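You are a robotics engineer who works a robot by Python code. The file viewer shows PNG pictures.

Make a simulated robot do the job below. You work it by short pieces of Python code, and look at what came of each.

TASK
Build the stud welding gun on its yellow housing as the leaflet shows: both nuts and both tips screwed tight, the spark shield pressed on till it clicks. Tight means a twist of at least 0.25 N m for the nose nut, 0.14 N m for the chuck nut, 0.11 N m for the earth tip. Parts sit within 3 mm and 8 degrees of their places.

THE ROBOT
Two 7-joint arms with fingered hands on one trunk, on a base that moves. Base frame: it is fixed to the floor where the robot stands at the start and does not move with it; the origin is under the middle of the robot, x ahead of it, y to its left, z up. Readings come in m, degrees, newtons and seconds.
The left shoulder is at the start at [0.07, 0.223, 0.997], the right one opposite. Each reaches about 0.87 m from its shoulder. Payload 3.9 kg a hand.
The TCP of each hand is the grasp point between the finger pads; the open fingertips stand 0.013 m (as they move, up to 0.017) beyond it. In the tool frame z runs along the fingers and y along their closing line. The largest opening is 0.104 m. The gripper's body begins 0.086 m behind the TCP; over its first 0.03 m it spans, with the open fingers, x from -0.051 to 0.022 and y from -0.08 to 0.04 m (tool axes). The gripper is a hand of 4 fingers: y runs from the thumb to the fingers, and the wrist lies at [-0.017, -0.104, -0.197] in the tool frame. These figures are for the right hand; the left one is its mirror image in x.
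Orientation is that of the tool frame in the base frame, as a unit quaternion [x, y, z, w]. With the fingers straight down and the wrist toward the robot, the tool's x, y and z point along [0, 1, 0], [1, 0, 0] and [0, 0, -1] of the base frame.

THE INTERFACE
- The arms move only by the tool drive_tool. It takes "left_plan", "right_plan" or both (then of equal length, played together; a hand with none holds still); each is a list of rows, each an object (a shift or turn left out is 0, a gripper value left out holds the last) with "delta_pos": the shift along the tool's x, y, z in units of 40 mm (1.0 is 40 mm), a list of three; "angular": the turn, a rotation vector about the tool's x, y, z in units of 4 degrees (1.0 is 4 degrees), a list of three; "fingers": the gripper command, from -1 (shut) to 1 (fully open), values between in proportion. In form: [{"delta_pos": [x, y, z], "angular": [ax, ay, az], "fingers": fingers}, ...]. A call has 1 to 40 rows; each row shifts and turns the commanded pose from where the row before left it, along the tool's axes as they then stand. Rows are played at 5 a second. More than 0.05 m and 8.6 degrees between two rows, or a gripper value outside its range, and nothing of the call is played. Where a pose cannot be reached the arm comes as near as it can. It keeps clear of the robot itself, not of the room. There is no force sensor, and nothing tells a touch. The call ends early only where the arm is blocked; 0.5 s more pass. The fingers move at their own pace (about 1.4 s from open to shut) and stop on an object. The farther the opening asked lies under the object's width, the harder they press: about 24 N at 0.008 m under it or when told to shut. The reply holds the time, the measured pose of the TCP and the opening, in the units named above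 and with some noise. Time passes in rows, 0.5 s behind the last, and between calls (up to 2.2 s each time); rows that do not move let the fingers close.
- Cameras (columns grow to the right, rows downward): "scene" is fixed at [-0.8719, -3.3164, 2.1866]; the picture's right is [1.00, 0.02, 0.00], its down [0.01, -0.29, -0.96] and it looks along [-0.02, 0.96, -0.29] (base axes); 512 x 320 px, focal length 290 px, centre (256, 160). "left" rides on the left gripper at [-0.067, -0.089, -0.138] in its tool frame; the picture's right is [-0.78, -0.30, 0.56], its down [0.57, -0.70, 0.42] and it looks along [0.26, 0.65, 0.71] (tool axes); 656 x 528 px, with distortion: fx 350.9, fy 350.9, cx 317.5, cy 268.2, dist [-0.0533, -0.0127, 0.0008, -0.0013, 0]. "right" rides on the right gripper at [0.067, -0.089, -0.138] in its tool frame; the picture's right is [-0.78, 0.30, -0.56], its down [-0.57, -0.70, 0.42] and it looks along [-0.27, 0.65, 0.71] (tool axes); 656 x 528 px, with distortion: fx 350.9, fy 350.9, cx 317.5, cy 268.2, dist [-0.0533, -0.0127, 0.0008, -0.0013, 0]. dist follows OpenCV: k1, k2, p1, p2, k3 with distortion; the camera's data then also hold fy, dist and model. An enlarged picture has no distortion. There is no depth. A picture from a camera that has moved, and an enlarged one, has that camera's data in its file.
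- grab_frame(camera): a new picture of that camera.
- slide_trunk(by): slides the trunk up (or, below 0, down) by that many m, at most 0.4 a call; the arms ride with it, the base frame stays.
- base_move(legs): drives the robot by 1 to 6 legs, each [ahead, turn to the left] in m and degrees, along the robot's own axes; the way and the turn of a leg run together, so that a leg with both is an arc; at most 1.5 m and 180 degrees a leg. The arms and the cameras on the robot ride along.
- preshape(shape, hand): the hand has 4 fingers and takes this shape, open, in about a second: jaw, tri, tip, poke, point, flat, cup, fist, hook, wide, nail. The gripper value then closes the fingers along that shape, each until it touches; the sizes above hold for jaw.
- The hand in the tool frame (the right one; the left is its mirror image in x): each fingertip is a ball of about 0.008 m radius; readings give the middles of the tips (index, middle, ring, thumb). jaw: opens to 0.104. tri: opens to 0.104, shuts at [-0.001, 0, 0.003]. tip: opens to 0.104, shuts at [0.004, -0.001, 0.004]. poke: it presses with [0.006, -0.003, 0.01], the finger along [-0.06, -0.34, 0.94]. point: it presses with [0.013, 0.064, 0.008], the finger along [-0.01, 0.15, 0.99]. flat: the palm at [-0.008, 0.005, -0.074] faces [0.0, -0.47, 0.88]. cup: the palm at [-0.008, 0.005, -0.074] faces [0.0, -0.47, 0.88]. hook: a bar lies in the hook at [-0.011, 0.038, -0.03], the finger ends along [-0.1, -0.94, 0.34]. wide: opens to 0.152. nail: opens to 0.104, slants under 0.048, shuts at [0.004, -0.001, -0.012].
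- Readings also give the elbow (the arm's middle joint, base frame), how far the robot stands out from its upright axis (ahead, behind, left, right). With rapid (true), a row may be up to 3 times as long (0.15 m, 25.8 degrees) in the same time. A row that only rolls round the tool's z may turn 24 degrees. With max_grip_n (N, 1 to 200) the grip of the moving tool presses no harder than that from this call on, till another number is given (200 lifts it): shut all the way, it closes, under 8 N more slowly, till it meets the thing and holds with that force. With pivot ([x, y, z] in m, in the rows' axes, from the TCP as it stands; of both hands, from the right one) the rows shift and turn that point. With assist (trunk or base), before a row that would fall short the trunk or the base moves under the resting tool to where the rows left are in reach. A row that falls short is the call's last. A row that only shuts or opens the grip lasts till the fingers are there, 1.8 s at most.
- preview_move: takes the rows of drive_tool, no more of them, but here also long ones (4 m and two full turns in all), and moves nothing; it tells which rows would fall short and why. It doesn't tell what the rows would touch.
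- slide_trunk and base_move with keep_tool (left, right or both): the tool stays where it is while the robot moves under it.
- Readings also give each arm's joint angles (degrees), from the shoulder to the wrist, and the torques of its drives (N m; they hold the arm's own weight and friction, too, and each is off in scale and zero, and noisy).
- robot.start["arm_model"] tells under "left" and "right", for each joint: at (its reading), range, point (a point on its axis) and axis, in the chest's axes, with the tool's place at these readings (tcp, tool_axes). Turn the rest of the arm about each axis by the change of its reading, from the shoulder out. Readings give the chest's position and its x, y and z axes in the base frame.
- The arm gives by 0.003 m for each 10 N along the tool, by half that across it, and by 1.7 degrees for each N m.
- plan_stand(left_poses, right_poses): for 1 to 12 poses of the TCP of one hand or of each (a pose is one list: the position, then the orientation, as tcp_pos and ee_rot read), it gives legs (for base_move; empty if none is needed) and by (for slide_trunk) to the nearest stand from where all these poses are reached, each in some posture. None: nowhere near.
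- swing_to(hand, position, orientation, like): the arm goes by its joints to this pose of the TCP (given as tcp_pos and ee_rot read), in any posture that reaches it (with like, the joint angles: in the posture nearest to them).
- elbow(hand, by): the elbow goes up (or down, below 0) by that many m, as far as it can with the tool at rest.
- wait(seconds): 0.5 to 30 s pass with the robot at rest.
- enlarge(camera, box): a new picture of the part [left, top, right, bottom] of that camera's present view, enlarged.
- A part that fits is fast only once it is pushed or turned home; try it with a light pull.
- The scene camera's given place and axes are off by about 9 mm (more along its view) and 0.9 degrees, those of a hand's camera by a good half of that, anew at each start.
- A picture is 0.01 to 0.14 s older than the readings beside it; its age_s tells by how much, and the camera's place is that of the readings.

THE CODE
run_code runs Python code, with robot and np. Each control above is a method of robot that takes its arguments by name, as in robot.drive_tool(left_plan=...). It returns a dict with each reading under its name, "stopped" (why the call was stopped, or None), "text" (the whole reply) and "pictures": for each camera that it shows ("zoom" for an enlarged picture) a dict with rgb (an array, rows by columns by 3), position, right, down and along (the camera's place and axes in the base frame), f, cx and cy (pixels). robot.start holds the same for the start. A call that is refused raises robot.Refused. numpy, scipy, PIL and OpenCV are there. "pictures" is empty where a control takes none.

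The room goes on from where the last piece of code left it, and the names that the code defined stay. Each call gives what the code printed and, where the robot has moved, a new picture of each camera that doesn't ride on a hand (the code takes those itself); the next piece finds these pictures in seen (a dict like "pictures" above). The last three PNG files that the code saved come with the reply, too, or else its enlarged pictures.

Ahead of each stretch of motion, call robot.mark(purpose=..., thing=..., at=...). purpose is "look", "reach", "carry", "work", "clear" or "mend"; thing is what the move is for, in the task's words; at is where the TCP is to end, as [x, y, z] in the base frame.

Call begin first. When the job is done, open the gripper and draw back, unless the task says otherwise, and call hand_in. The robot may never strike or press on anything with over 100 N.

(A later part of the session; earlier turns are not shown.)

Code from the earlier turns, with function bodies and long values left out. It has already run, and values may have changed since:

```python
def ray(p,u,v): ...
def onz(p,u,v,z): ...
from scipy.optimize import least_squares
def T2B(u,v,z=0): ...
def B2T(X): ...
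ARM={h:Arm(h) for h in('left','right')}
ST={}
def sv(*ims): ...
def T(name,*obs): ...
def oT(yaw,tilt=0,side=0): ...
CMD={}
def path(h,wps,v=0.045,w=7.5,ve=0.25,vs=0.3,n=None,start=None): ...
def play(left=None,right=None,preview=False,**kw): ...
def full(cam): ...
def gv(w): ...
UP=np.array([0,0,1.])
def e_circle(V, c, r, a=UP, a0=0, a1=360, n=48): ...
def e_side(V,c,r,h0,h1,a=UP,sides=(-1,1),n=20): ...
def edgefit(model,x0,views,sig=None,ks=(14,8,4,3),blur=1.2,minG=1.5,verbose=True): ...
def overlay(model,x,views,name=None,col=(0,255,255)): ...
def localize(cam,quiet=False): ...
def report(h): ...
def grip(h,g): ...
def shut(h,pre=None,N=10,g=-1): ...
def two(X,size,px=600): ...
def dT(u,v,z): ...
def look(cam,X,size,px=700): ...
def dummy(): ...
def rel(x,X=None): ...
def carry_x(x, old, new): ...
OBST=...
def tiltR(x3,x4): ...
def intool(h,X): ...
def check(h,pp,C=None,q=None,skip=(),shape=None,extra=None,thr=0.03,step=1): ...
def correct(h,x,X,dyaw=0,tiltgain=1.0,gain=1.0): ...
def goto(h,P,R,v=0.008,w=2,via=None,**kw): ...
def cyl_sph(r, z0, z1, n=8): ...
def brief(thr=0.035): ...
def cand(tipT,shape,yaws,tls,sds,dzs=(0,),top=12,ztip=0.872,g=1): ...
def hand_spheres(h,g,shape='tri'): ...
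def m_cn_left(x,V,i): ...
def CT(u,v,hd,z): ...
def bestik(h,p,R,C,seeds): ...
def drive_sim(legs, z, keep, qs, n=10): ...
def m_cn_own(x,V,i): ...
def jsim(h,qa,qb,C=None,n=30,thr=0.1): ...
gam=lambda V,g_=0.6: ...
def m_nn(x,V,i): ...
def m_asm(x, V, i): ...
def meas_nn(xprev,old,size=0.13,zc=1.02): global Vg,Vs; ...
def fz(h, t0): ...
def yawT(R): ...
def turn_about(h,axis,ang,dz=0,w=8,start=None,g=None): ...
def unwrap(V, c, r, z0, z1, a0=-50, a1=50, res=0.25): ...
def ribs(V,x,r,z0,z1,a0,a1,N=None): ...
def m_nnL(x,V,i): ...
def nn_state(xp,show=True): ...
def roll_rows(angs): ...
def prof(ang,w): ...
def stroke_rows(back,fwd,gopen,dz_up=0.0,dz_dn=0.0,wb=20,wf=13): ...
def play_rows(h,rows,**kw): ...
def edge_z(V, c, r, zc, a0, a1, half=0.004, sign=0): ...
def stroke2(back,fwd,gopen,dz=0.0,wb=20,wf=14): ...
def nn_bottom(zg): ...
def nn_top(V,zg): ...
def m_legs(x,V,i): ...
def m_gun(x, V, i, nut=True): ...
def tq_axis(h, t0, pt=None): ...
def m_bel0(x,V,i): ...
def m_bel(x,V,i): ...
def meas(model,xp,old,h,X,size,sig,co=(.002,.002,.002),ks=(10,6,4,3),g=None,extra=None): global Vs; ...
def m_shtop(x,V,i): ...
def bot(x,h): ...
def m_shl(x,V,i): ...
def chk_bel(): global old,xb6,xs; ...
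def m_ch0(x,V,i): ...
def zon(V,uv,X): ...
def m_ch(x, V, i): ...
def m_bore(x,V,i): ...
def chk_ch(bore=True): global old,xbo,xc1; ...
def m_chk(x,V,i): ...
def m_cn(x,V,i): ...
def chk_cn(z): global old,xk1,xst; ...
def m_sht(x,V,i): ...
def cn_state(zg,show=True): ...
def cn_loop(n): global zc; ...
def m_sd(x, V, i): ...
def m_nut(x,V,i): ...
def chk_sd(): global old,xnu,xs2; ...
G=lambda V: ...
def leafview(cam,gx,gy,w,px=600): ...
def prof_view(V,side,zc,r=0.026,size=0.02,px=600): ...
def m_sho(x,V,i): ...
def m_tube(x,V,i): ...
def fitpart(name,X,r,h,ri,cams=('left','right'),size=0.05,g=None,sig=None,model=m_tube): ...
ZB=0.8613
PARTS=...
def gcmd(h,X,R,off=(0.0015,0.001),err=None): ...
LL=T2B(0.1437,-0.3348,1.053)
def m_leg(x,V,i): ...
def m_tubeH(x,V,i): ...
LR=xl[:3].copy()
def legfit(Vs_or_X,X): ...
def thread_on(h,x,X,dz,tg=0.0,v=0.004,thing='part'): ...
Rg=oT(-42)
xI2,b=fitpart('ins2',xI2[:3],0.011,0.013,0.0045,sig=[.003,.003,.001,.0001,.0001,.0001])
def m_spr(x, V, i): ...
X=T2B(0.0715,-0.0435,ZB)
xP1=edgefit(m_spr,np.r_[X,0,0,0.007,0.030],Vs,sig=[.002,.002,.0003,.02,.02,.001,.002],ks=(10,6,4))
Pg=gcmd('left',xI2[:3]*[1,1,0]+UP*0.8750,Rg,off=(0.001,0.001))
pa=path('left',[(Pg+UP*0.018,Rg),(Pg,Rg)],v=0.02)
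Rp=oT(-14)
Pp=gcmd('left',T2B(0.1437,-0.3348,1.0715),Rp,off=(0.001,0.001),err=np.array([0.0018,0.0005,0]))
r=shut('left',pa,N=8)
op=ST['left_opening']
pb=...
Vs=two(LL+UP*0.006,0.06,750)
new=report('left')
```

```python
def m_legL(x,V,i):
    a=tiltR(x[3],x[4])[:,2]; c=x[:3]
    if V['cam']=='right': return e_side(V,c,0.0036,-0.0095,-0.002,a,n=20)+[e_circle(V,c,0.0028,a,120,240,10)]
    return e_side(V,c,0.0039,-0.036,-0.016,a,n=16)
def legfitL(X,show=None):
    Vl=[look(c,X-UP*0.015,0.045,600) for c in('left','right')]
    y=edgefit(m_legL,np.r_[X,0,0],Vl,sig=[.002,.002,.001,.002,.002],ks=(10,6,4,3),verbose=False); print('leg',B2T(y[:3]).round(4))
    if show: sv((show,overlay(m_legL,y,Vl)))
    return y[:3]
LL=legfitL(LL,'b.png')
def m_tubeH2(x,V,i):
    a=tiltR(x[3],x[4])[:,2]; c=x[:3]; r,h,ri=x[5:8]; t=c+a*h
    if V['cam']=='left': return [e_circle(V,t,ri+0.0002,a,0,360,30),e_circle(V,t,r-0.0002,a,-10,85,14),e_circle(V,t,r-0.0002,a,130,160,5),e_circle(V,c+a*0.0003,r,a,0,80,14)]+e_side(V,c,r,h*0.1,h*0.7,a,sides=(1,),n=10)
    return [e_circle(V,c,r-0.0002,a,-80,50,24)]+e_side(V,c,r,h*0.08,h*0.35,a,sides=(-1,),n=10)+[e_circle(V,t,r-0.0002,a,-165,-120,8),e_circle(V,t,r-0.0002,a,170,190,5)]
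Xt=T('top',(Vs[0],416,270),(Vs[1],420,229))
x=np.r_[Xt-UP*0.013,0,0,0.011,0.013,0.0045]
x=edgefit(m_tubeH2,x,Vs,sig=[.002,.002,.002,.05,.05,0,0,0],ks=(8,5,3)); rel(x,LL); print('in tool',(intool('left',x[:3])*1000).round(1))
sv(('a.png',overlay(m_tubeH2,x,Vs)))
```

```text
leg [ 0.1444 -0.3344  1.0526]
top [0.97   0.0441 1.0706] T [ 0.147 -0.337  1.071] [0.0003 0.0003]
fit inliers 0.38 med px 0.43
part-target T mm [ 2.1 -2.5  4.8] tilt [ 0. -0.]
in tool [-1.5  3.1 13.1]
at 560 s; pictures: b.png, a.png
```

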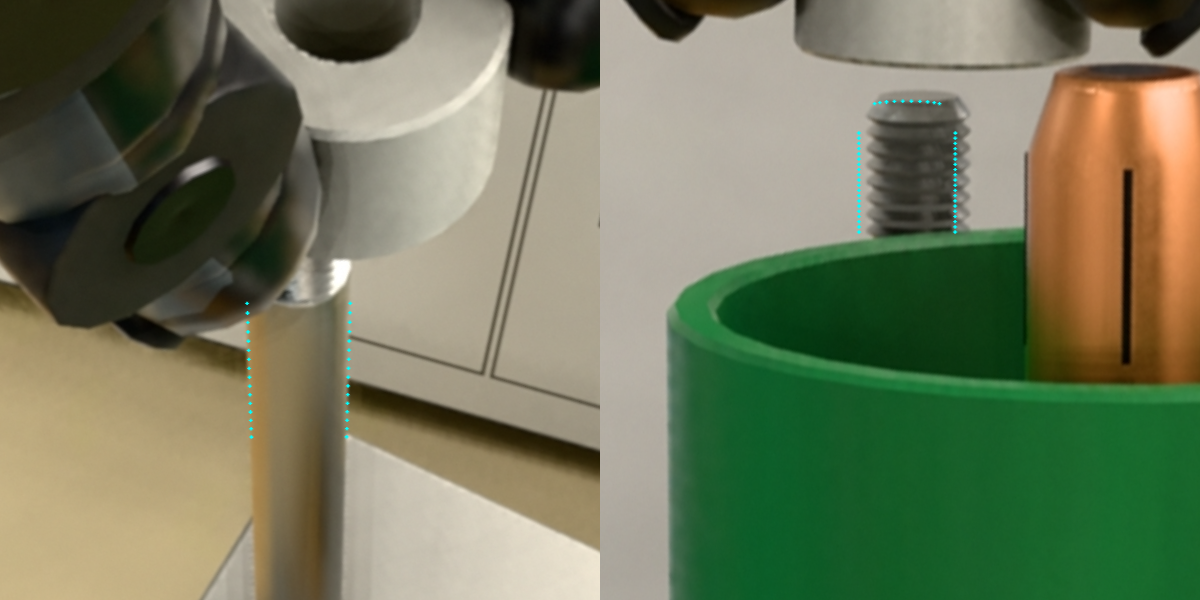

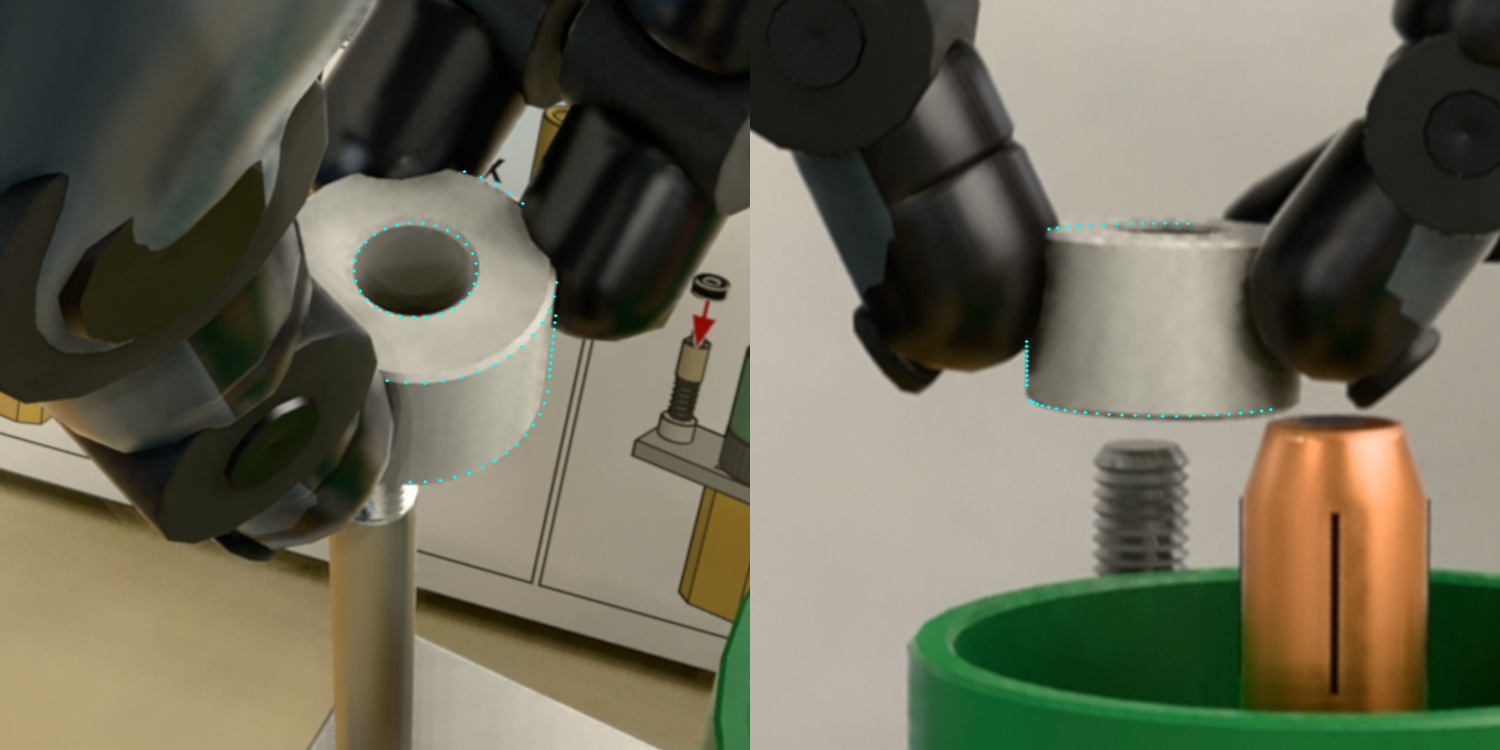

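```python
LL=legfitL(LL+dT(0.9,0.3,0.6),'b.png'); rel(x,LL)
P_,R_=correct('left',x,LL+UP*0.0016,tiltgain=0)
print(B2T(P_)-B2T(CMD['left'][0]))
```

```text
leg [ 0.1452 -0.3338  1.0524]
part-target T mm [ 1.3 -3.2  4.9] tilt [ 0. -0.]
[-0.0012602   0.00315041 -0.00334952]
at 560 s; pictures: b.png
```

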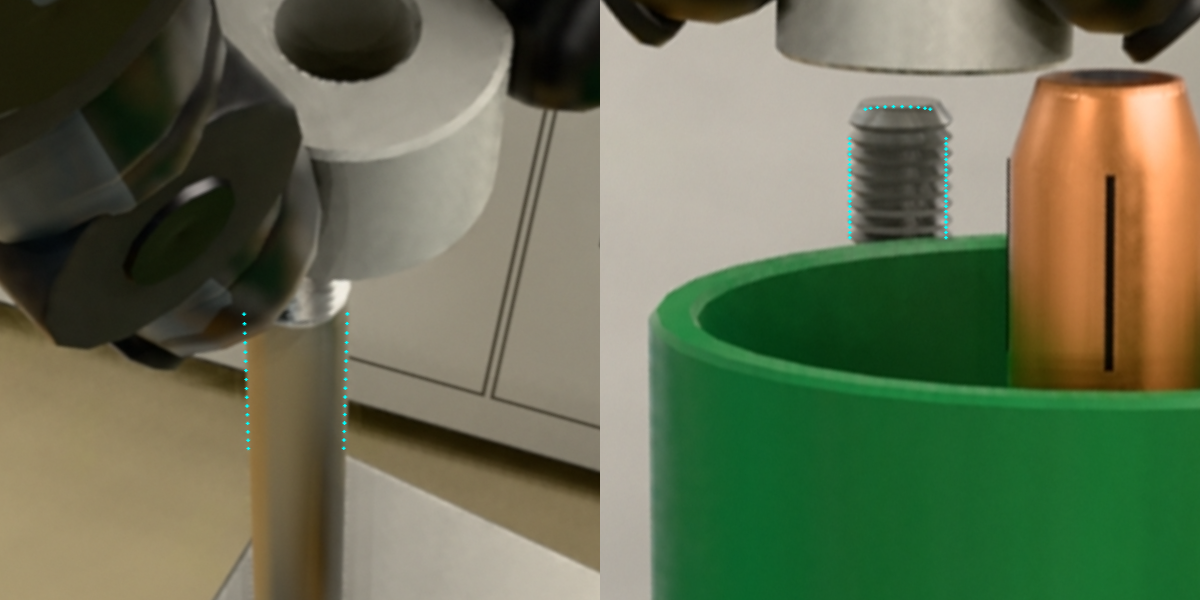

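```python
LL=T2B(0.1454,-0.3338,1.0532)
P_,R_=correct('left',x,LL+UP*0.0018,tiltgain=0)
robot.mark(purpose='carry',thing='second white insulator',at=list(map(float,P_)))
goto('left',P_,R_); old=new; dummy()
```

```text
left t 560.8 T [ 0.1417 -0.3334  1.0687] err mm [ 1.9 -0.5 -0.5] deg [ 0.1   0.06 -0.26] open 0.015 q [32.2, 63.4, -71.5, 137.6, 11.4, -70.8, 77.4] elb [-0.07  0.04  1.3 ]
at 561 s; pictures: scene, n.png
```

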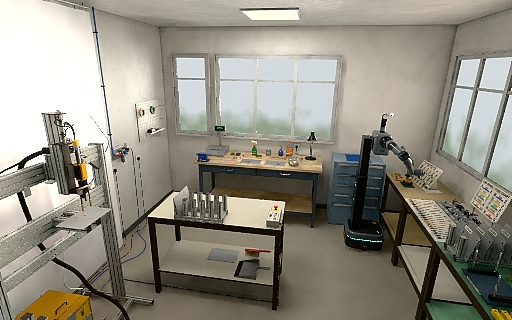

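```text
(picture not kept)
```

```python
x,new=meas(m_tubeH2,x,old,'left',LL+UP*0.006,0.06,[.002,.002,.002,.03,.03,0,0,0],co=(.0015,.0015,.0015),extra=lambda V,i:m_legL(np.r_[LL,0,0],V,i)); rel(x,LL)
```

```text
loc l560.8 118 rms 0.77 [ 0.61  0.36 -1.12] [-0.005 -0.029  0.027]
loc r560.8 145 rms 0.40 [ 1.    0.8  -0.03] [0.047 0.038 0.007]
left true-cmd mm [ 2.9  1.  -0.5] deg [ 0.   -0.03 -0.18]
fit inliers 0.45 med px 0.54
part-target T mm [-5.0000e-01  0.0000e+00  1.0553e+03] tilt [2.  0.7]
in tool [-1.4  2.9 13.3]
part-target T mm [-0.5  0.   2.1] tilt [2.  0.7]
at 561 s; pictures: a.png
```

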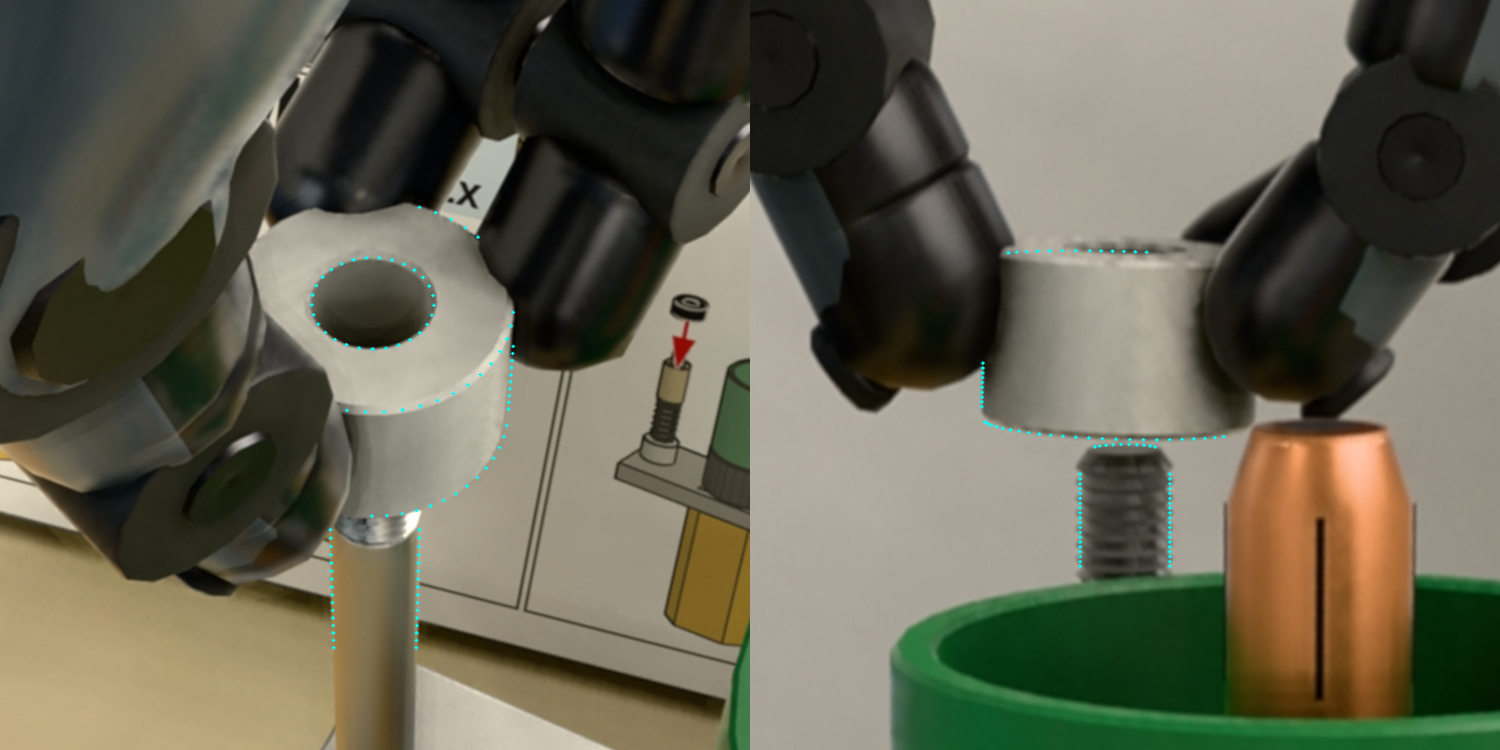

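```python
t0=np.array(ST['left_joint torques']); old=new; f0=np.array(ST['left_fingertips'])
thread_on('left',x,LL,0.009,thing='second white insulator'); F=fz('left',t0); f1=np.array(ST['left_fingertips']); print(F,(f1-f0).round(4).tolist())
p,R=CMD['left']
for z in (1.0,0.99,0.985,0.98):
    check('left',[(p*[1,1,0]+UP*z,R,gv(0.027))],thr=None); print(z,brief(0.015))
for nm in ('sp1','sp2'):
  u,v=PARTS[nm][:2]
  for yaw in (-30,-40,-50,-60,-70):
    pp=[(gcmd('left',T2B(u,v,0.889),oT(yaw),err=np.zeros(3)),oT(yaw),gv(0.018))]; check('left',pp,skip=(nm,'board','table'),thr=None); print(nm,yaw,brief(0.02))
dummy()
```

```text
left t 561.8 T [ 0.1421 -0.3325  1.058 ] err mm [ 1.9  0.4 -2.2] deg [ 0.    0.   -0.26] open 0.015 q [31.3, 63.0, -72.1, 136.5, 9.9, -69.7, 77.6] elb [-0.07  0.04  1.29]
[ 0.6 -0.6  0.8] [[0.0, 0.0, 0.0], [0.0, 0.0, 0.0], [0.0, 0.0, 0.0], [-0.0005, 0.0014, -0.0002]]
1.0 ({'legL': (10, 'hand0'), 'nose': (13, 'hand0'), 'shield': (13, 'hand0')}, True, 16)
0.99 ({'legL': (10, 'hand0'), 'plate': (12, 'hand0'), 'nose': (13, 'hand0'), 'shield': (12, 'hand3')}, True, 18)
0.985 ({'legL': (7, 'hand15'), 'plate': (7, 'hand0'), 'nose': (13, 'hand0'), 'shield': (11, 'hand3')}, True, 19)
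0.98 ({'legL': (3, 'hand15'), 'plate': (2, 'hand0'), 'nose': (13, 'hand0'), 'shield': (11, 'hand3')}, True, 20)
sp1 -30 ({'sl2': (0, 'hand4')}, True, 44)
sp1 -40 ({'sl2': (2, 'hand4')}, True, 49)
sp1 -50 ({'sl2': (4, 'hand4')}, True, 50)
sp1 -60 ({'sl2': (7, 'hand4')}, True, 51)
sp1 -70 ({'sl2': (10, 'hand4')}, True, 53)
sp2 -30 ({'sl2': (-1, 'hand11'), 'tip2': (7, 'hand0')}, True, 50)
sp2 -40 ({'sl2': (1, 'hand11'), 'tip2': (3, 'hand0')}, True, 52)
sp2 -50 ({'sl2': (4, 'hand11'), 'tip2': (0, 'hand0')}, True, 54)
sp2 -60 ({'sl2': (7, 'hand11'), 'tip2': (-2, 'hand0')}, True, 44)
sp2 -70 ({'sl2': (11, 'hand11'), 'tip2': (-4, 'hand0')}, True, 31)
at 562 s; pictures: scene, n.png
```

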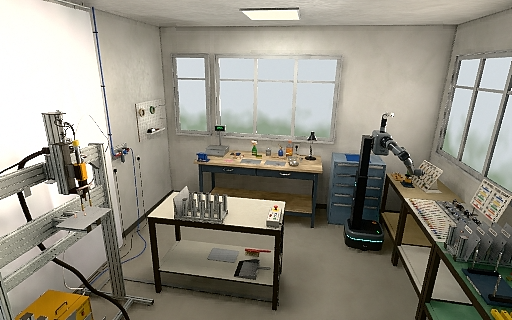

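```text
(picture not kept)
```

```python
x,new=meas(m_tubeH2,x,old,'left',LL+UP*0.0,0.06,[.002,.002,.002,.03,.03,0,0,0],co=(.001,.001,.002),extra=lambda V,i:m_legL(np.r_[LL,0,0],V,i)); rel(x,LL)
```

```text
loc l561.8 122 rms 0.73 [-0.91  0.85 -0.16] [ 0.001 -0.095 -0.031]
loc r561.8 152 rms 0.40 [0.95 0.77 0.07] [0.048 0.035 0.003]
left true-cmd mm [ 1.9  1.7 -1. ] deg [-0.05 -0.02 -0.23]
fit inliers 0.44 med px 0.26
part-target T mm [-1.200e+00  4.000e-01  1.046e+03] tilt [2.1 0.8]
in tool [-1.5  2.7 13.1]
part-target T mm [-1.2  0.4 -7.2] tilt [2.1 0.8]
at 562 s; pictures: a.png
```

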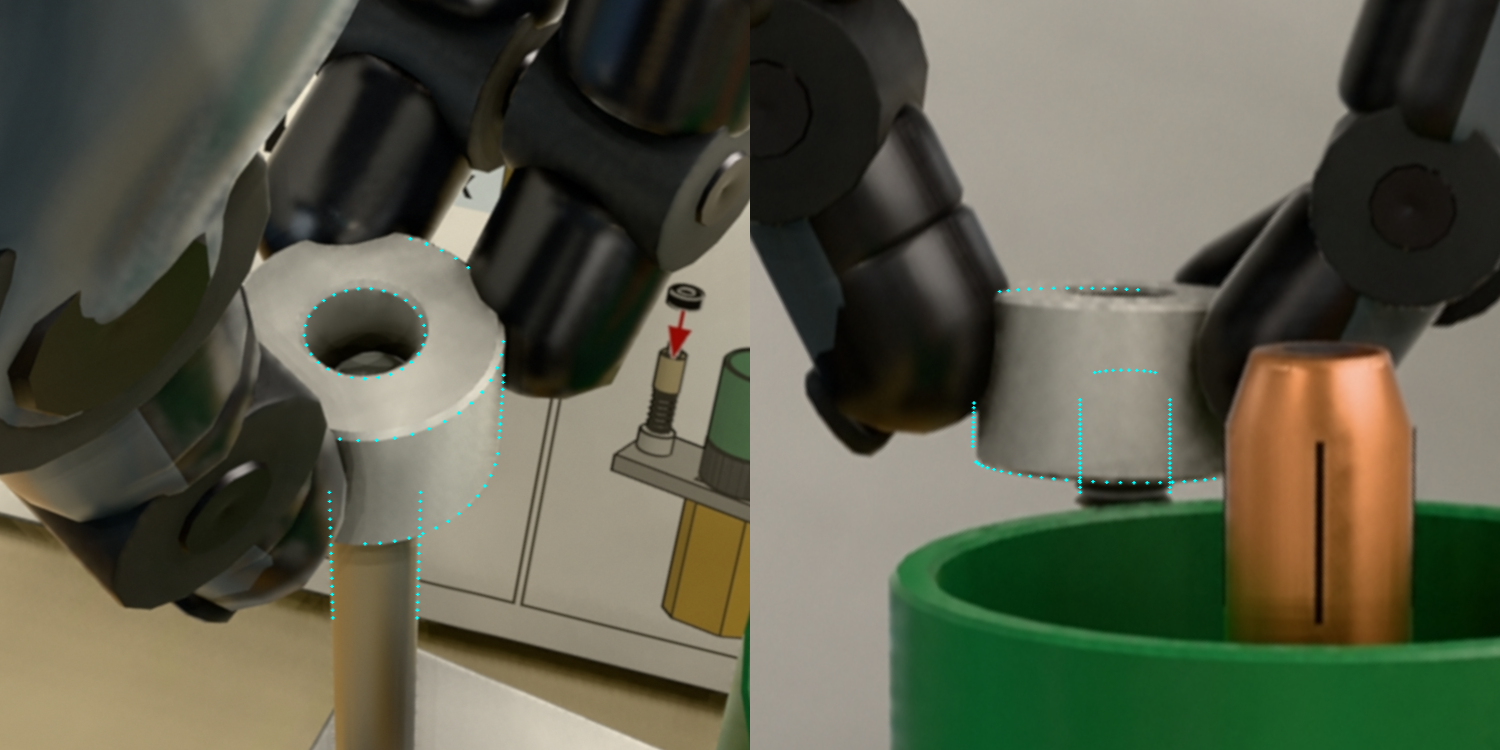

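```python
for k in ('tip1','tip2'):
    u,v=PARTS[k][:2]; OBST[k]=('c',u,v,0.0105,0.8772); OBST[k+'c']=('c',u,v,0.0065,0.8835)
OBST['legL']=('c',0.1454,-0.3338,0.004,1.053); OBST['legR']=('c',0.1386,-0.4578,0.004,1.053)
p,R=CMD['left']; p=p+dT(0.9,-0.2,0); e=p*[1,1,0]+UP*0.992
pd=path('left',[(p-UP*0.005,R),(e,R)],v=0.014)
Rg=oT(-58); Pg=gcmd('left',T2B(0.0711,-0.0425,0.889),Rg,off=(0.001,0.002),err=np.array([0.0022,0,0.001]))
g=gv(0.027); g2=gv(0.018)
pb=path('left',[(e+UP*0.078,R),(T2B(0.15,-0.27,1.07),None),(T2B(0.10,-0.10,1.0),Rg),(Pg+UP*0.07,Rg),(Pg+UP*0.03,Rg)],v=0.045,start=(e,R))
pb=[(a,b,g if i<5 else g2) for i,(a,b,_) in enumerate(pb)]
check('left',pd+pb,thr=None); print(len(pb),brief(0.025)); print([B2T(a).round(3).tolist() for a,_,_ in pb[:7]])
if check.ok and min(v[0] for v in check.res.values())>0.004:
    robot.mark(purpose='carry',thing='second white insulator',at=list(map(float,e)))
    t0=np.array(ST['left_joint torques']); play(left=pd); print(fz('left',t0),ST['left_fingertips'])
    robot.mark(purpose='clear',thing='second white insulator',at=list(map(float,e+UP*0.078)))
    play(left=grip('left',g))
    robot.mark(purpose='reach',thing='small spring',at=list(map(float,pb[-1][0])))
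    play(left=pb)
dummy()
```

```text
15 ({'thread': (21, 'hand0'), 'bush2': (23, 'hand0'), 'legL': (6, 'hand4'), 'plate': (14, 'hand0'), 'nose': (13, 'hand0'), 'shield': (13, 'hand1'), 'sl2': (23, 'hand4'), 'sp1': (16, 'hand4')}, True, 4)
[[0.141, -0.333, 1.005], [0.141, -0.333, 1.032], [0.142, -0.33, 1.07], [0.15, -0.289, 1.07], [0.147, -0.252, 1.069], [0.141, -0.223, 1.064], [0.134, -0.196, 1.054]]
left t 563.8 T [ 0.1428 -0.3347  0.9918] err mm [ 1.4 -1.5 -0.2] deg [ 0.1   0.06 -0.26] open 0.0151 q [27.7, 57.7, -76.3, 126.0, 1.8, -63.4, 79.5] elb [-0.08  0.03  1.26]
[-0.8  2.6 -0.3] [[-0.0081, 0.0152, 0.0027], [0.0108, 0.0137, 0.0039], [0.0296, -0.0045, -0.0637], [-0.0005, -0.0144, 0.0027]]
left t 565.4 T [ 0.1448 -0.3347  0.9918] err mm [ 3.4 -1.8 -0.2] deg [ 0.1   0.06 -0.26] open 0.0264 q [27.7, 57.7, -76.3, 125.9, 1.8, -63.4, 79.5] elb [-0.08  0.03  1.26]
left t 569.3 T [ 0.0689 -0.0426  0.9182] err mm [ 1.7 -1.3  0.2] deg [ 0.05 -0.22 -0.04] open 0.02 q [31.3, 94.2, -81.6, 107.2, 149.9, -17.9, -95.4] elb [-0.14  0.09  1.42]
at 569 s; pictures: scene, n.png
```

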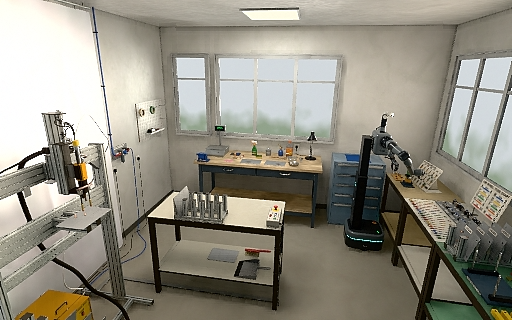

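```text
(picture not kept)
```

```python
localize('left'); localize('right'); new=report('left')
print(ARM['left'].rng)
Vb=look('left',T2B(0.10,-0.05,0.88),0.12,900); Vc=look('right',T2B(0.10,-0.05,0.89),0.12,900)
sv(('a.png',np.hstack([Vb['rgb'],Vc['rgb']])),('b.png',full('left')['rgb']))
```

```text
loc l569.3 80 rms 0.59 [1.38 0.18 0.44] [0.016 0.061 0.165]
loc r569.3 163 rms 0.38 [ 0.92  0.8  -0.02] [0.046 0.041 0.001]
left true-cmd mm [ 3.6 -0.8  2.1] deg [ 0.12 -0.18  0.22]
[[ -66.  170.]
 [ -23.  147.]
 [-147.  147.]
 [   2.  144.]
 [-164.  164.]
 [-115.  115.]
 [-172.  172.]]
at 569 s; pictures: a.png, b.png
```

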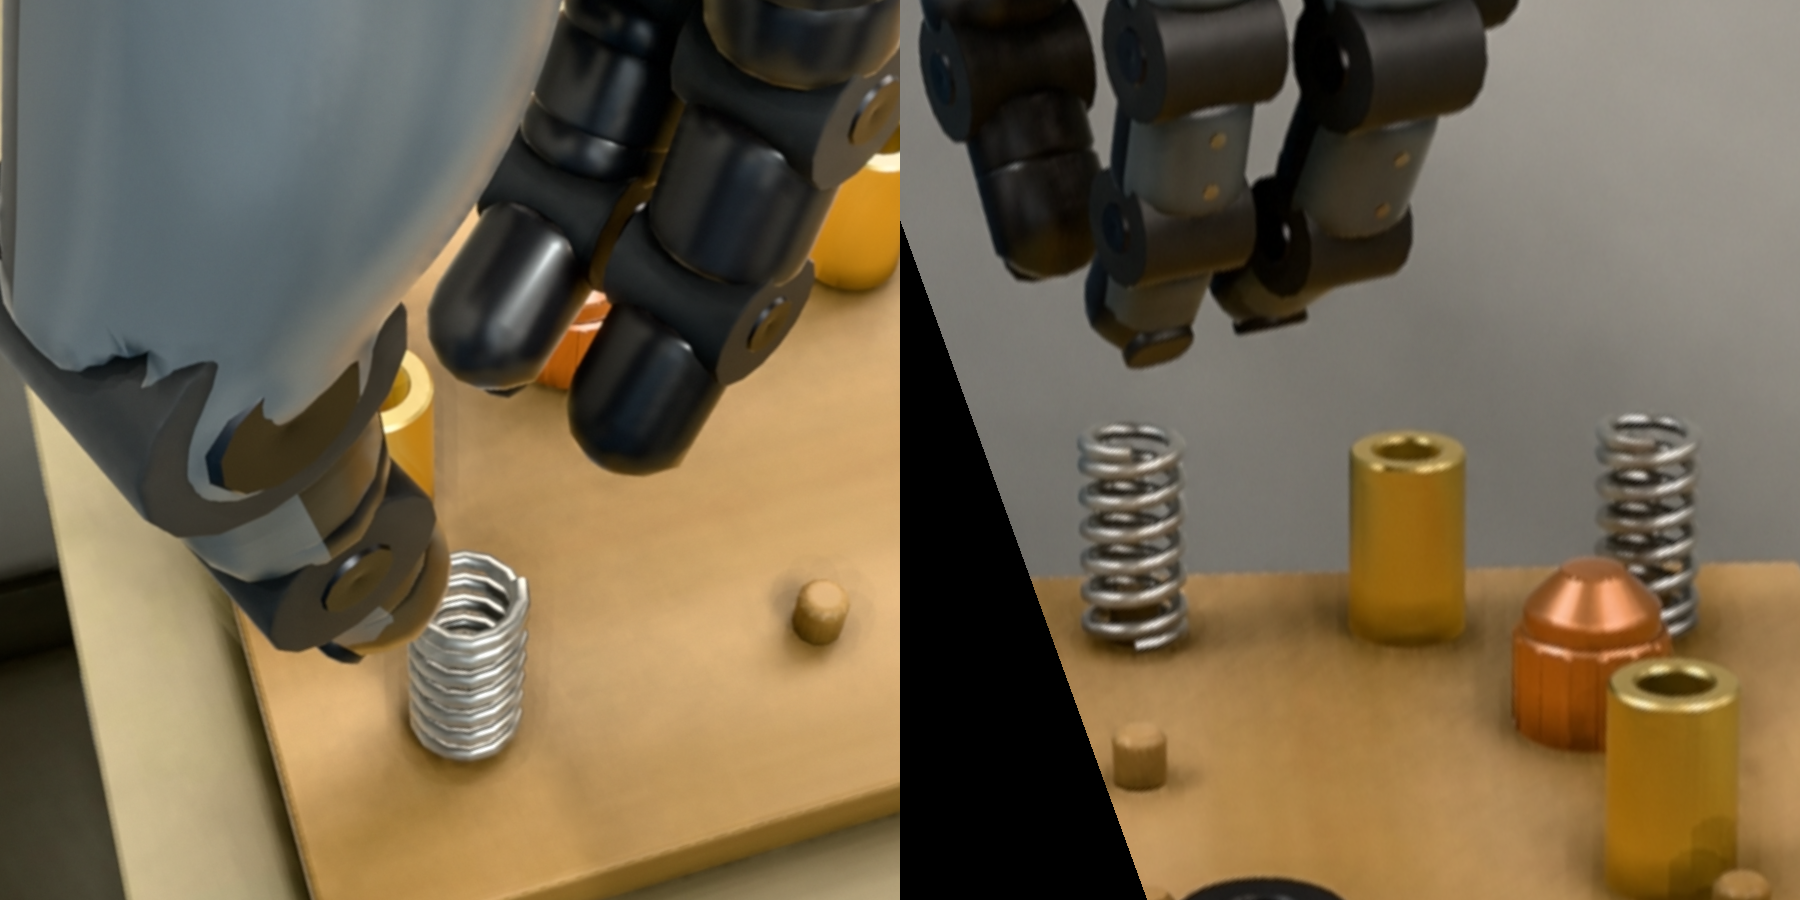

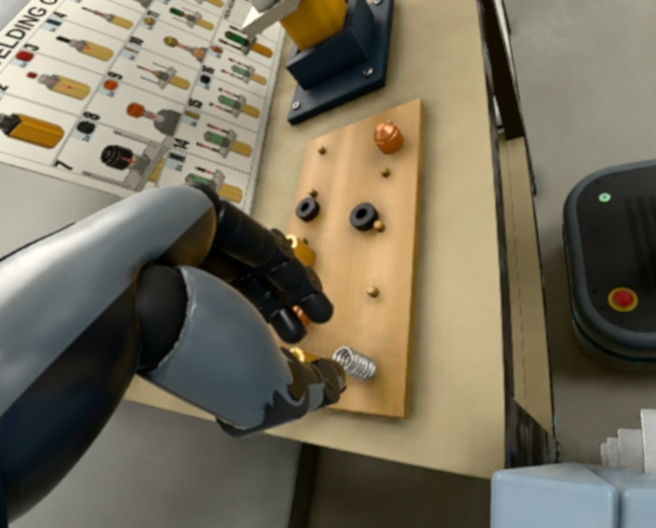

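```python
Xa=T('sp1 top',(Vb,470,594),(Vc,231,441)); Xb=T('sp1 bottom',(Vb,465,717),(Vc,235,628))
print(B2T(onz(Vc,747,432,Xa[2])), B2T(onz(Vc,507,450,0.8863)))
Pg=gcmd('left',(Xa+Xb)/2*[1,1,0]+UP*0.8885,Rg,off=(0.001,0.002))
pa=path('left',[(Pg+UP*0.018,Rg,g2),(Pg,Rg,g2)],v=0.015)
Rp=oT(-33); Pp=gcmd('left',LR+UP*(0.027+0.005),Rp,off=(0.001,0.002),err=np.array([0.0018,0.0005,0]))
pb=path('left',[(Pg+UP*0.03,Rg),(T2B(0.10,-0.10,1.0),Rg),(T2B(0.16,-0.23,1.07),None),(T2B(0.195,-0.32,1.095),Rp),(T2B(0.19,-0.42,1.10),Rp),(Pp+UP*0.008,Rp),(Pp,Rp)],v=0.04,start=(Pg,Rg))
check('left',pa+pb,skip=('sp1','board','table'),extra=cyl_sph(0.0072,0,0.027),thr=None); print(len(pb),brief(0.02))
play(left=pa+pb,preview=True)
```

```text
sp1 top [0.9414 0.346  0.8896] T [ 0.071 -0.043  0.89 ] [0. 0.]
sp1 bottom [0.9413 0.3468 0.8622] T [ 0.071 -0.043  0.862] [0.0004 0.0004]
[ 0.14062808 -0.0443521   0.88961365] [ 0.10848488 -0.04003853  0.8863    ]
18 ({'legR': (5, 'part'), 'sl2': (9, 'hand4')}, True, 10)
23 every row is in reach
left fingertips at the last pose, as now bent (base frame): [[0.948, -0.092, 1.081], [0.96, -0.077, 1.081], [0.955, -0.047, 1.138], [0.927, -0.062, 1.082]]
at 569 s; pictures: scene
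```

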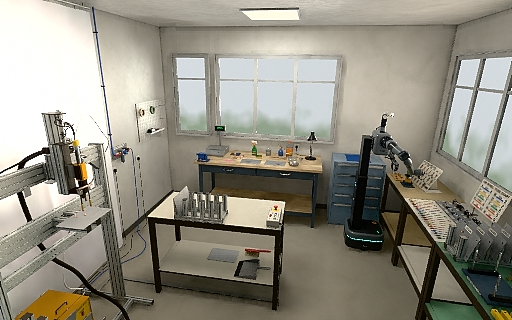

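```python
robot.mark(purpose='reach',thing='small spring',at=list(map(float,Pg)))
r=shut('left',pa,N=7)
op=ST['left_opening']
if 0.003<op<0.014 and not r.get('stopped'):
    OBST.pop('sp1')
    pb=[(a,b,-1) for a,b,_ in pb]
    robot.mark(purpose='carry',thing='small spring',at=list(map(float,Pp)))
    play(left=pb); print(ST['left_fingertips'])
dummy()
```

```text
left t 571.8 T [ 0.067  -0.0416  0.8869] err mm [ 1.7 -0.2  0.5] deg [ 0.05 -0.22 -0.04] open 0.0085 q [21.5, 88.0, -73.0, 101.6, 145.5, -18.1, -95.0] elb [-0.14  0.09  1.39]
tips [[-7.2, 7.0, 3.5], [11.0, 12.1, 3.2], [29.9, -6.8, -52.4], [0.2, -15.7, 3.1]]
left t 575.8 T [ 0.1371 -0.458   1.0833] err mm [ 2.5 -0.  -1.9] deg [ 0.1   0.05 -0.46] open 0.0054 q [45.9, 45.3, -77.8, 129.1, 18.9, -70.5, 66.7] elb [ 0.01 -0.04  1.28]
[[-0.0073, 0.0052, 0.0031], [0.0112, 0.0102, 0.0045], [0.0302, -0.0042, -0.0646], [-0.0012, -0.0114, 0.0023]]
at 576 s; pictures: scene, n.png
```

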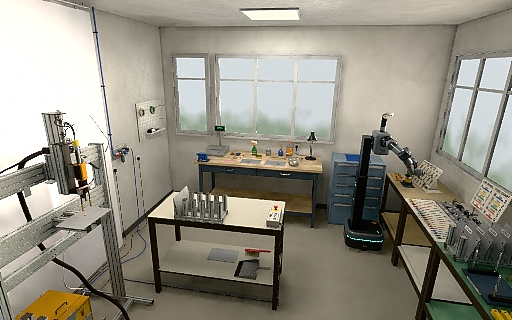

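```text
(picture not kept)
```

```python
Vs=two(LR+UP*0.012,0.07,840); new=report('left')
sv(('a.png',np.hstack([V['rgb'] for V in Vs])))
```

```text
loc l575.8 78 rms 0.72 [1.6  0.75 0.77] [ 0.05  -0.061  0.066]
loc r575.8 152 rms 0.39 [ 0.91  0.83 -0.03] [0.05  0.034 0.005]
left true-cmd mm [ 3.9  1.  -0.1] deg [ 0.02  0.03 -0.27]
at 576 s; pictures: a.png
```

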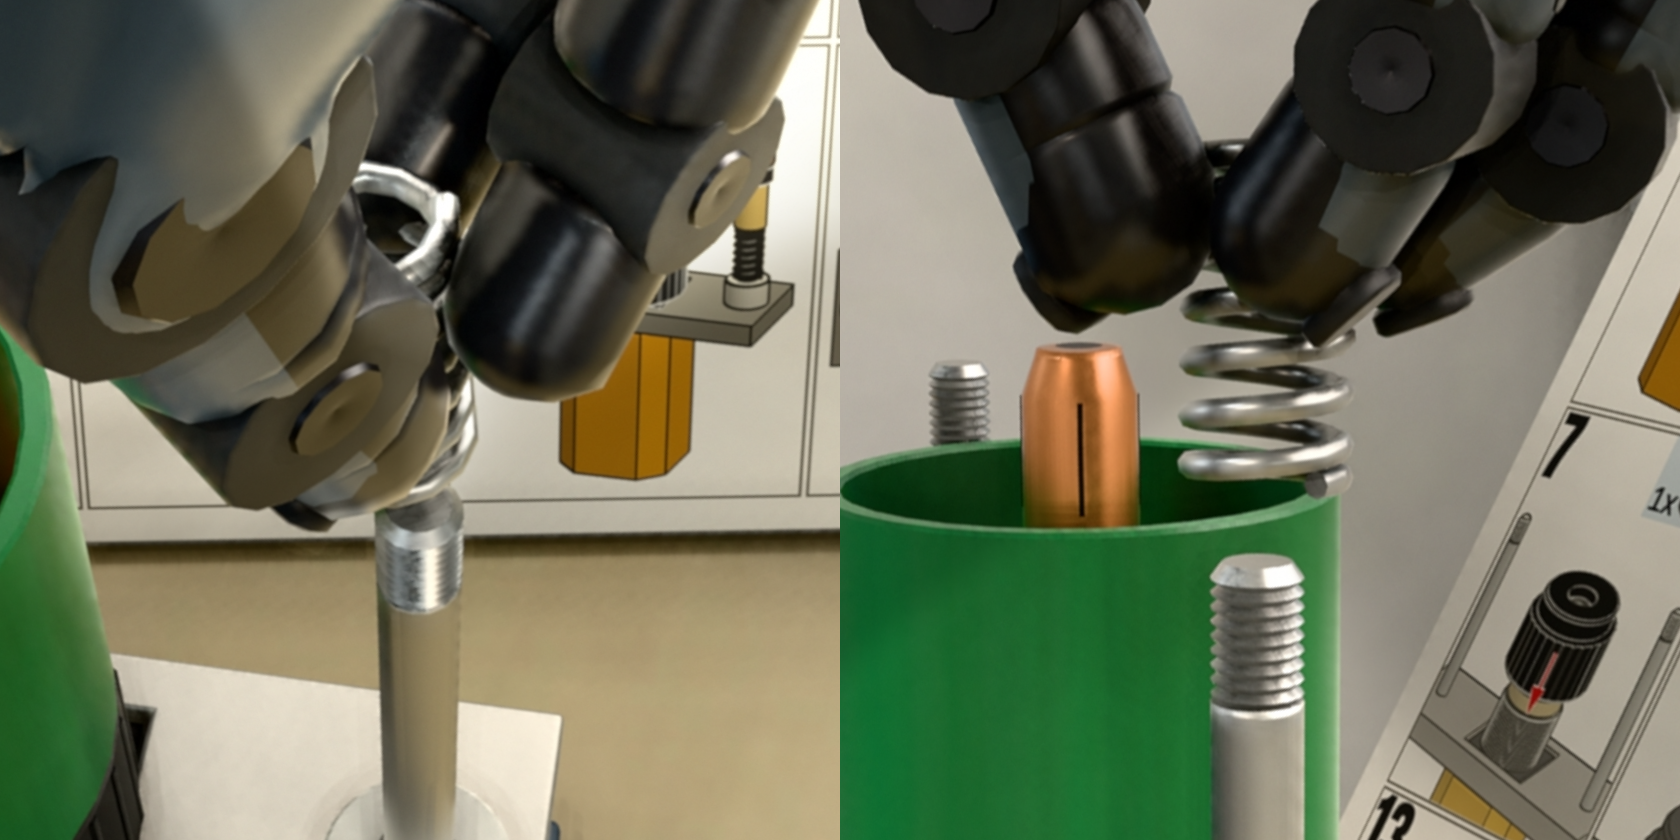

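```python
def axfit(x0,pts,r,rfree=True):
    # pts: (V,u,v,side) on the outline of a cylinder; x0: bottom centre, tilt u,v
    def f(y):
        c=np.r_[y[:2],x0[2]]; a=tiltR(y[2],y[3])[:,2]; e=[]
        for V,u,v,s in pts:
            o,d=ray(V,u,v); n=np.cross(d,a); n/=np.linalg.norm(n); e.append(((o-c)@n-s*y[4])*1000)
        return np.r_[e,(y[2:4]-x0[3:5])/0.3,(y[4]-r)*1000*(0.5 if rfree else 20)]
    s=least_squares(f,np.r_[x0[:2],x0[3:5],r],x_scale=[.001,.001,.01,.01,.001]); print('res mm',s.fun[:len(pts)].round(2),'r',round(s.x[4]*1000,2))
    return np.r_[s.x[:2],x0[2],s.x[2:5]]
zb=zon(Vs[1],(426,478),LR+dT(0.5,1,0)); print(zb)
x=axfit(np.r_[LR[:2],zb,0,0],[(Vs[0],461,212,1),(Vs[0],478,432,1),(Vs[1],343,305,-1),(Vs[1],339,463,-1),(Vs[1],513,400,1),(Vs[1],512,452,1)],0.0072)
x=np.r_[x,0.030]; Lx=legfit(None,LR); rel(x,Lx); print('in tool',(intool('left',x[:3])*1000).round(1))
sv(('a.png',overlay(lambda y,V,i:m_spr(y,V,i)+m_leg(np.r_[Lx,0,0],V,i),x,Vs)))
```

```text
1.0600394087036547
res mm [-0.04  0.04  0.05 -0.06 -0.    0.01] r 7.27
leg [ 0.1385 -0.4577  1.0532]
part-target T mm [1.6 2.3 6.8] tilt [2.7 4. ]
in tool [ 2.1  0.7 25.1]
at 576 s; pictures: a.png
```

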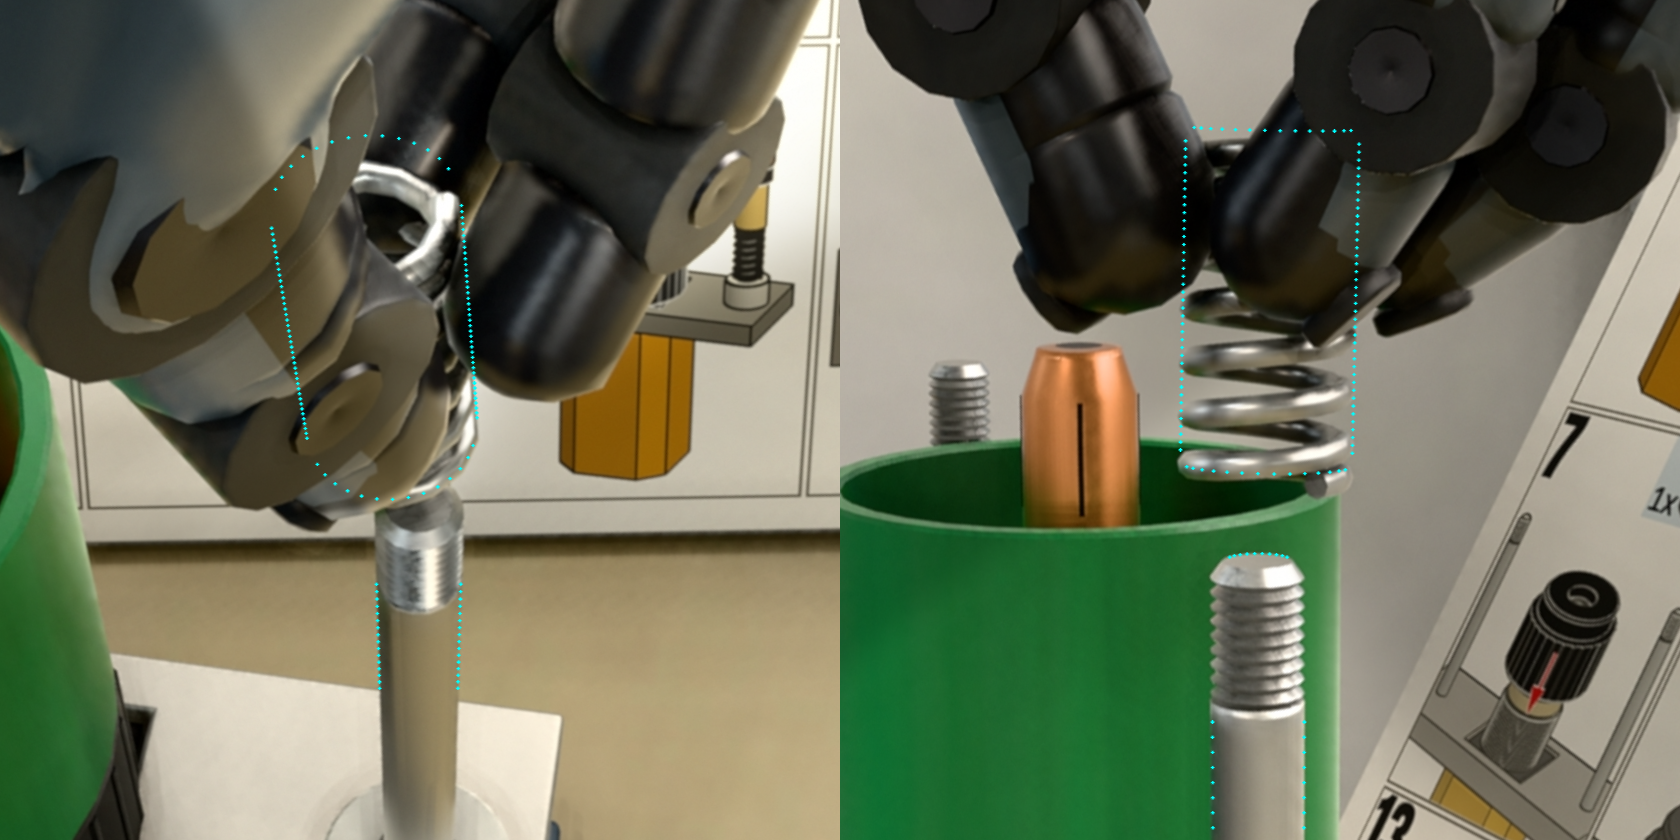

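```python
a=tiltR(x[3],x[4])[:,2]; x[:3]-=a*0.0013; x[6]=0.030
P_,R_=correct('left',x,LR+UP*0.0018)
robot.mark(purpose='carry',thing='small spring',at=list(map(float,P_)))
goto('left',P_,R_); old=new; print(ST['left_fingertips']); dummy()
```

```text
left t 577.0 T [ 0.134  -0.4607  1.0799] err mm [ 2.3  1.5 -1.3] deg [-0.22  0.14  0.1 ] open 0.0053 q [47.1, 41.9, -80.4, 128.0, 15.4, -75.9, 67.4] elb [ 0.01 -0.06  1.27]
[[-0.0073, 0.0052, 0.0031], [0.0106, 0.0114, 0.0041], [0.0302, -0.0042, -0.0646], [-0.001, -0.0122, 0.0019]]
at 577 s; pictures: scene, n.png
```

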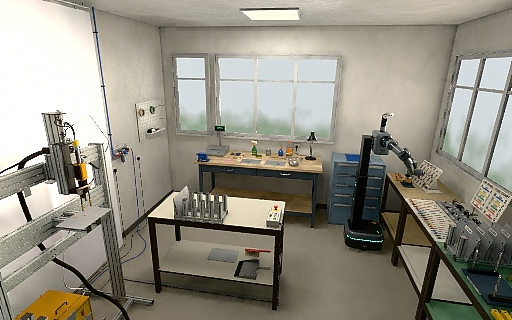

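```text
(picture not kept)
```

```python
Vs=two(LR+UP*0.012,0.07,840); new=report('left'); x=carry_x(x,old,new); Lx=legfit(None,LR); rel(x,Lx)
sv(('a.png',overlay(lambda y,V,i:m_spr(y,V,i)+m_leg(np.r_[Lx,0,0],V,i),x,Vs)))
```

```text
loc l577.0 73 rms 0.76 [ 0.17 -0.15 -0.15] [0.022 0.02  0.081]
loc r577.0 158 rms 0.36 [ 1.02  0.82 -0.04] [0.052 0.037 0.009]
left true-cmd mm [ 2.9  1.4 -0.2] deg [-0.16  0.19  0.21]
leg [ 0.1386 -0.4576  1.0532]
part-target T mm [-1.1 -0.   1.7] tilt [0.1 0.2]
at 577 s; pictures: a.png
```

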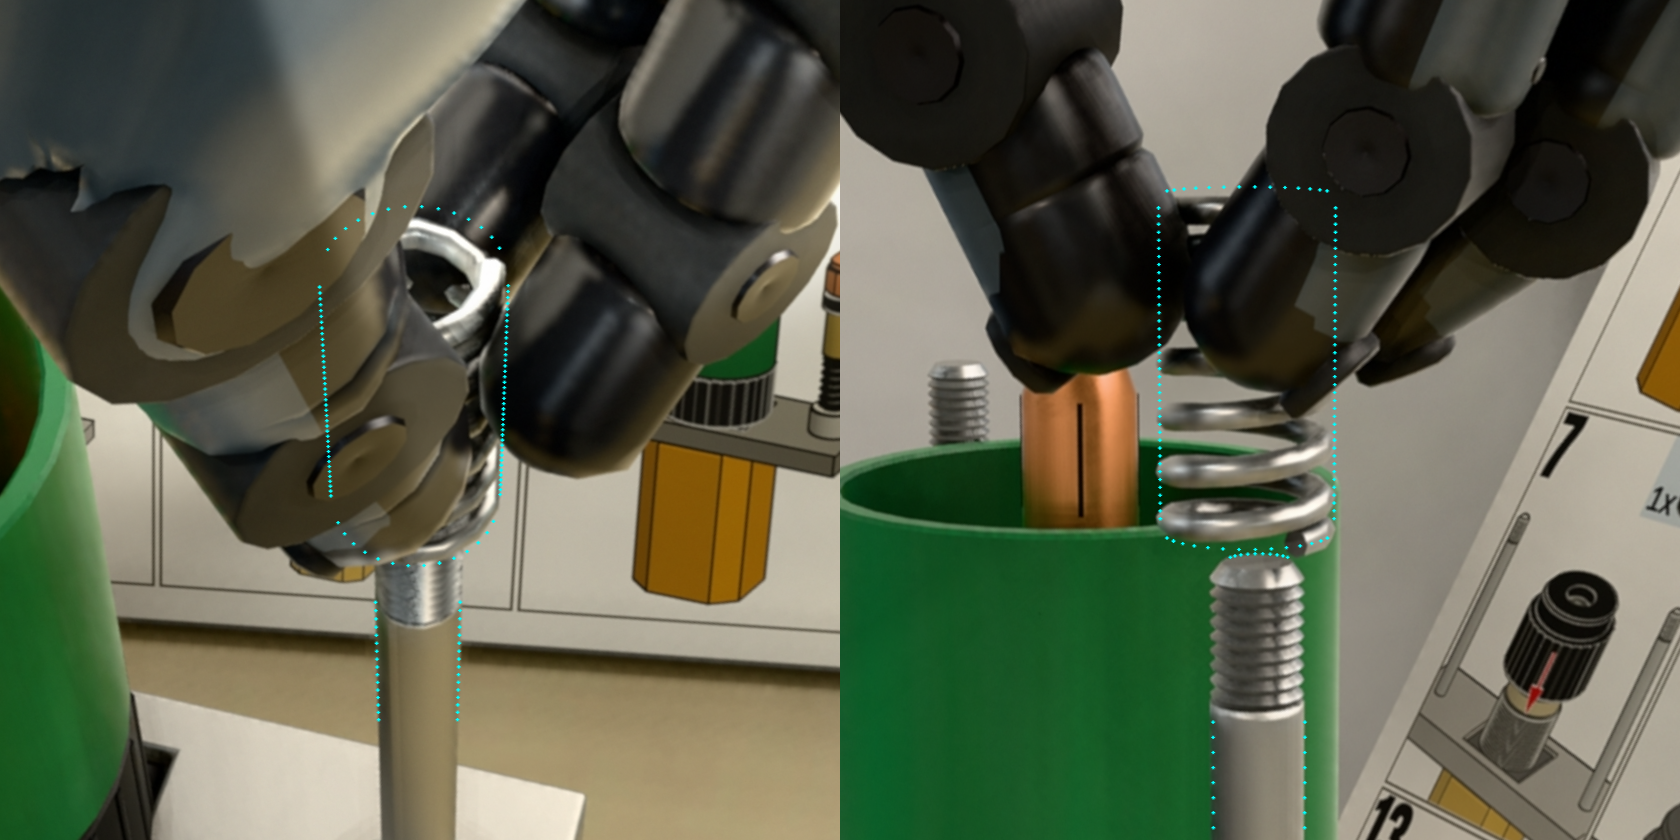

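```python
t0=np.array(ST['left_joint torques']); old=new; f0=np.array(ST['left_fingertips'])
thread_on('left',x,LR+dT(0.2,0,0),0.009,thing='small spring'); F=fz('left',t0); f1=np.array(ST['left_fingertips']); print(F,(f1-f0).round(4).tolist())
p,R=CMD['left']
for z in (1.03,1.02,1.015,1.01,1.005,1.0):
    check('left',[(p*[1,1,0]+UP*z,R,gv(0.02))],thr=None); print(z,brief(0.015))
dummy()
```

```text
left t 578.1 T [ 0.1348 -0.4623  1.0704] err mm [ 1.5  0.1 -1.8] deg [-0.22  0.14  0.1 ] open 0.0055 q [46.4, 41.5, -81.1, 126.7, 14.3, -74.9, 67.5] elb [ 0.01 -0.06  1.27]
[ 0.2  0.2 -0.5] [[0.0, 0.0, 0.0], [0.0001, -0.0019, 0.0004], [0.0, 0.0, 0.0], [0.0, 0.0, 0.0]]
1.03 ({'legR': (6, 'hand4')}, True, 23)
1.02 ({'legR': (6, 'hand4')}, True, 24)
1.015 ({'legR': (6, 'hand4'), 'shield': (14, 'hand9')}, True, 25)
1.01 ({'legR': (6, 'hand4'), 'shield': (12, 'hand9')}, True, 25)
1.005 ({'legR': (6, 'hand4'), 'shield': (10, 'hand8')}, True, 26)
1.0 ({'legR': (6, 'hand4'), 'shield': (6, 'hand8')}, True, 27)
at 578 s; pictures: scene, n.png
```

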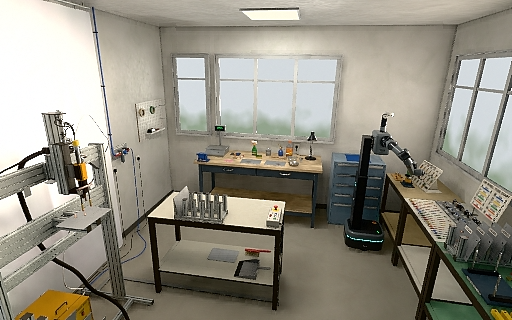

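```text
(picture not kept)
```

```python
Vs=two(LR+UP*0.006,0.07,700); new=report('left'); x=carry_x(x,old,new); rel(x,LR)
sv(('a.png',overlay(lambda y,V,i:m_spr(y,V,i)+m_leg(np.r_[LR,0,0],V,i),x,Vs)))
```

```text
loc l578.1 75 rms 0.70 [ 0.13 -0.01  0.44] [0.111 0.026 0.069]
loc r578.1 154 rms 0.39 [0.97 0.76 0.01] [0.047 0.037 0.005]
left true-cmd mm [ 2.2  1.1 -0.7] deg [-0.17  0.18  0.22]
part-target T mm [-0.5 -0.4 -7.8] tilt [0.1 0.2]
at 578 s; pictures: a.png
```

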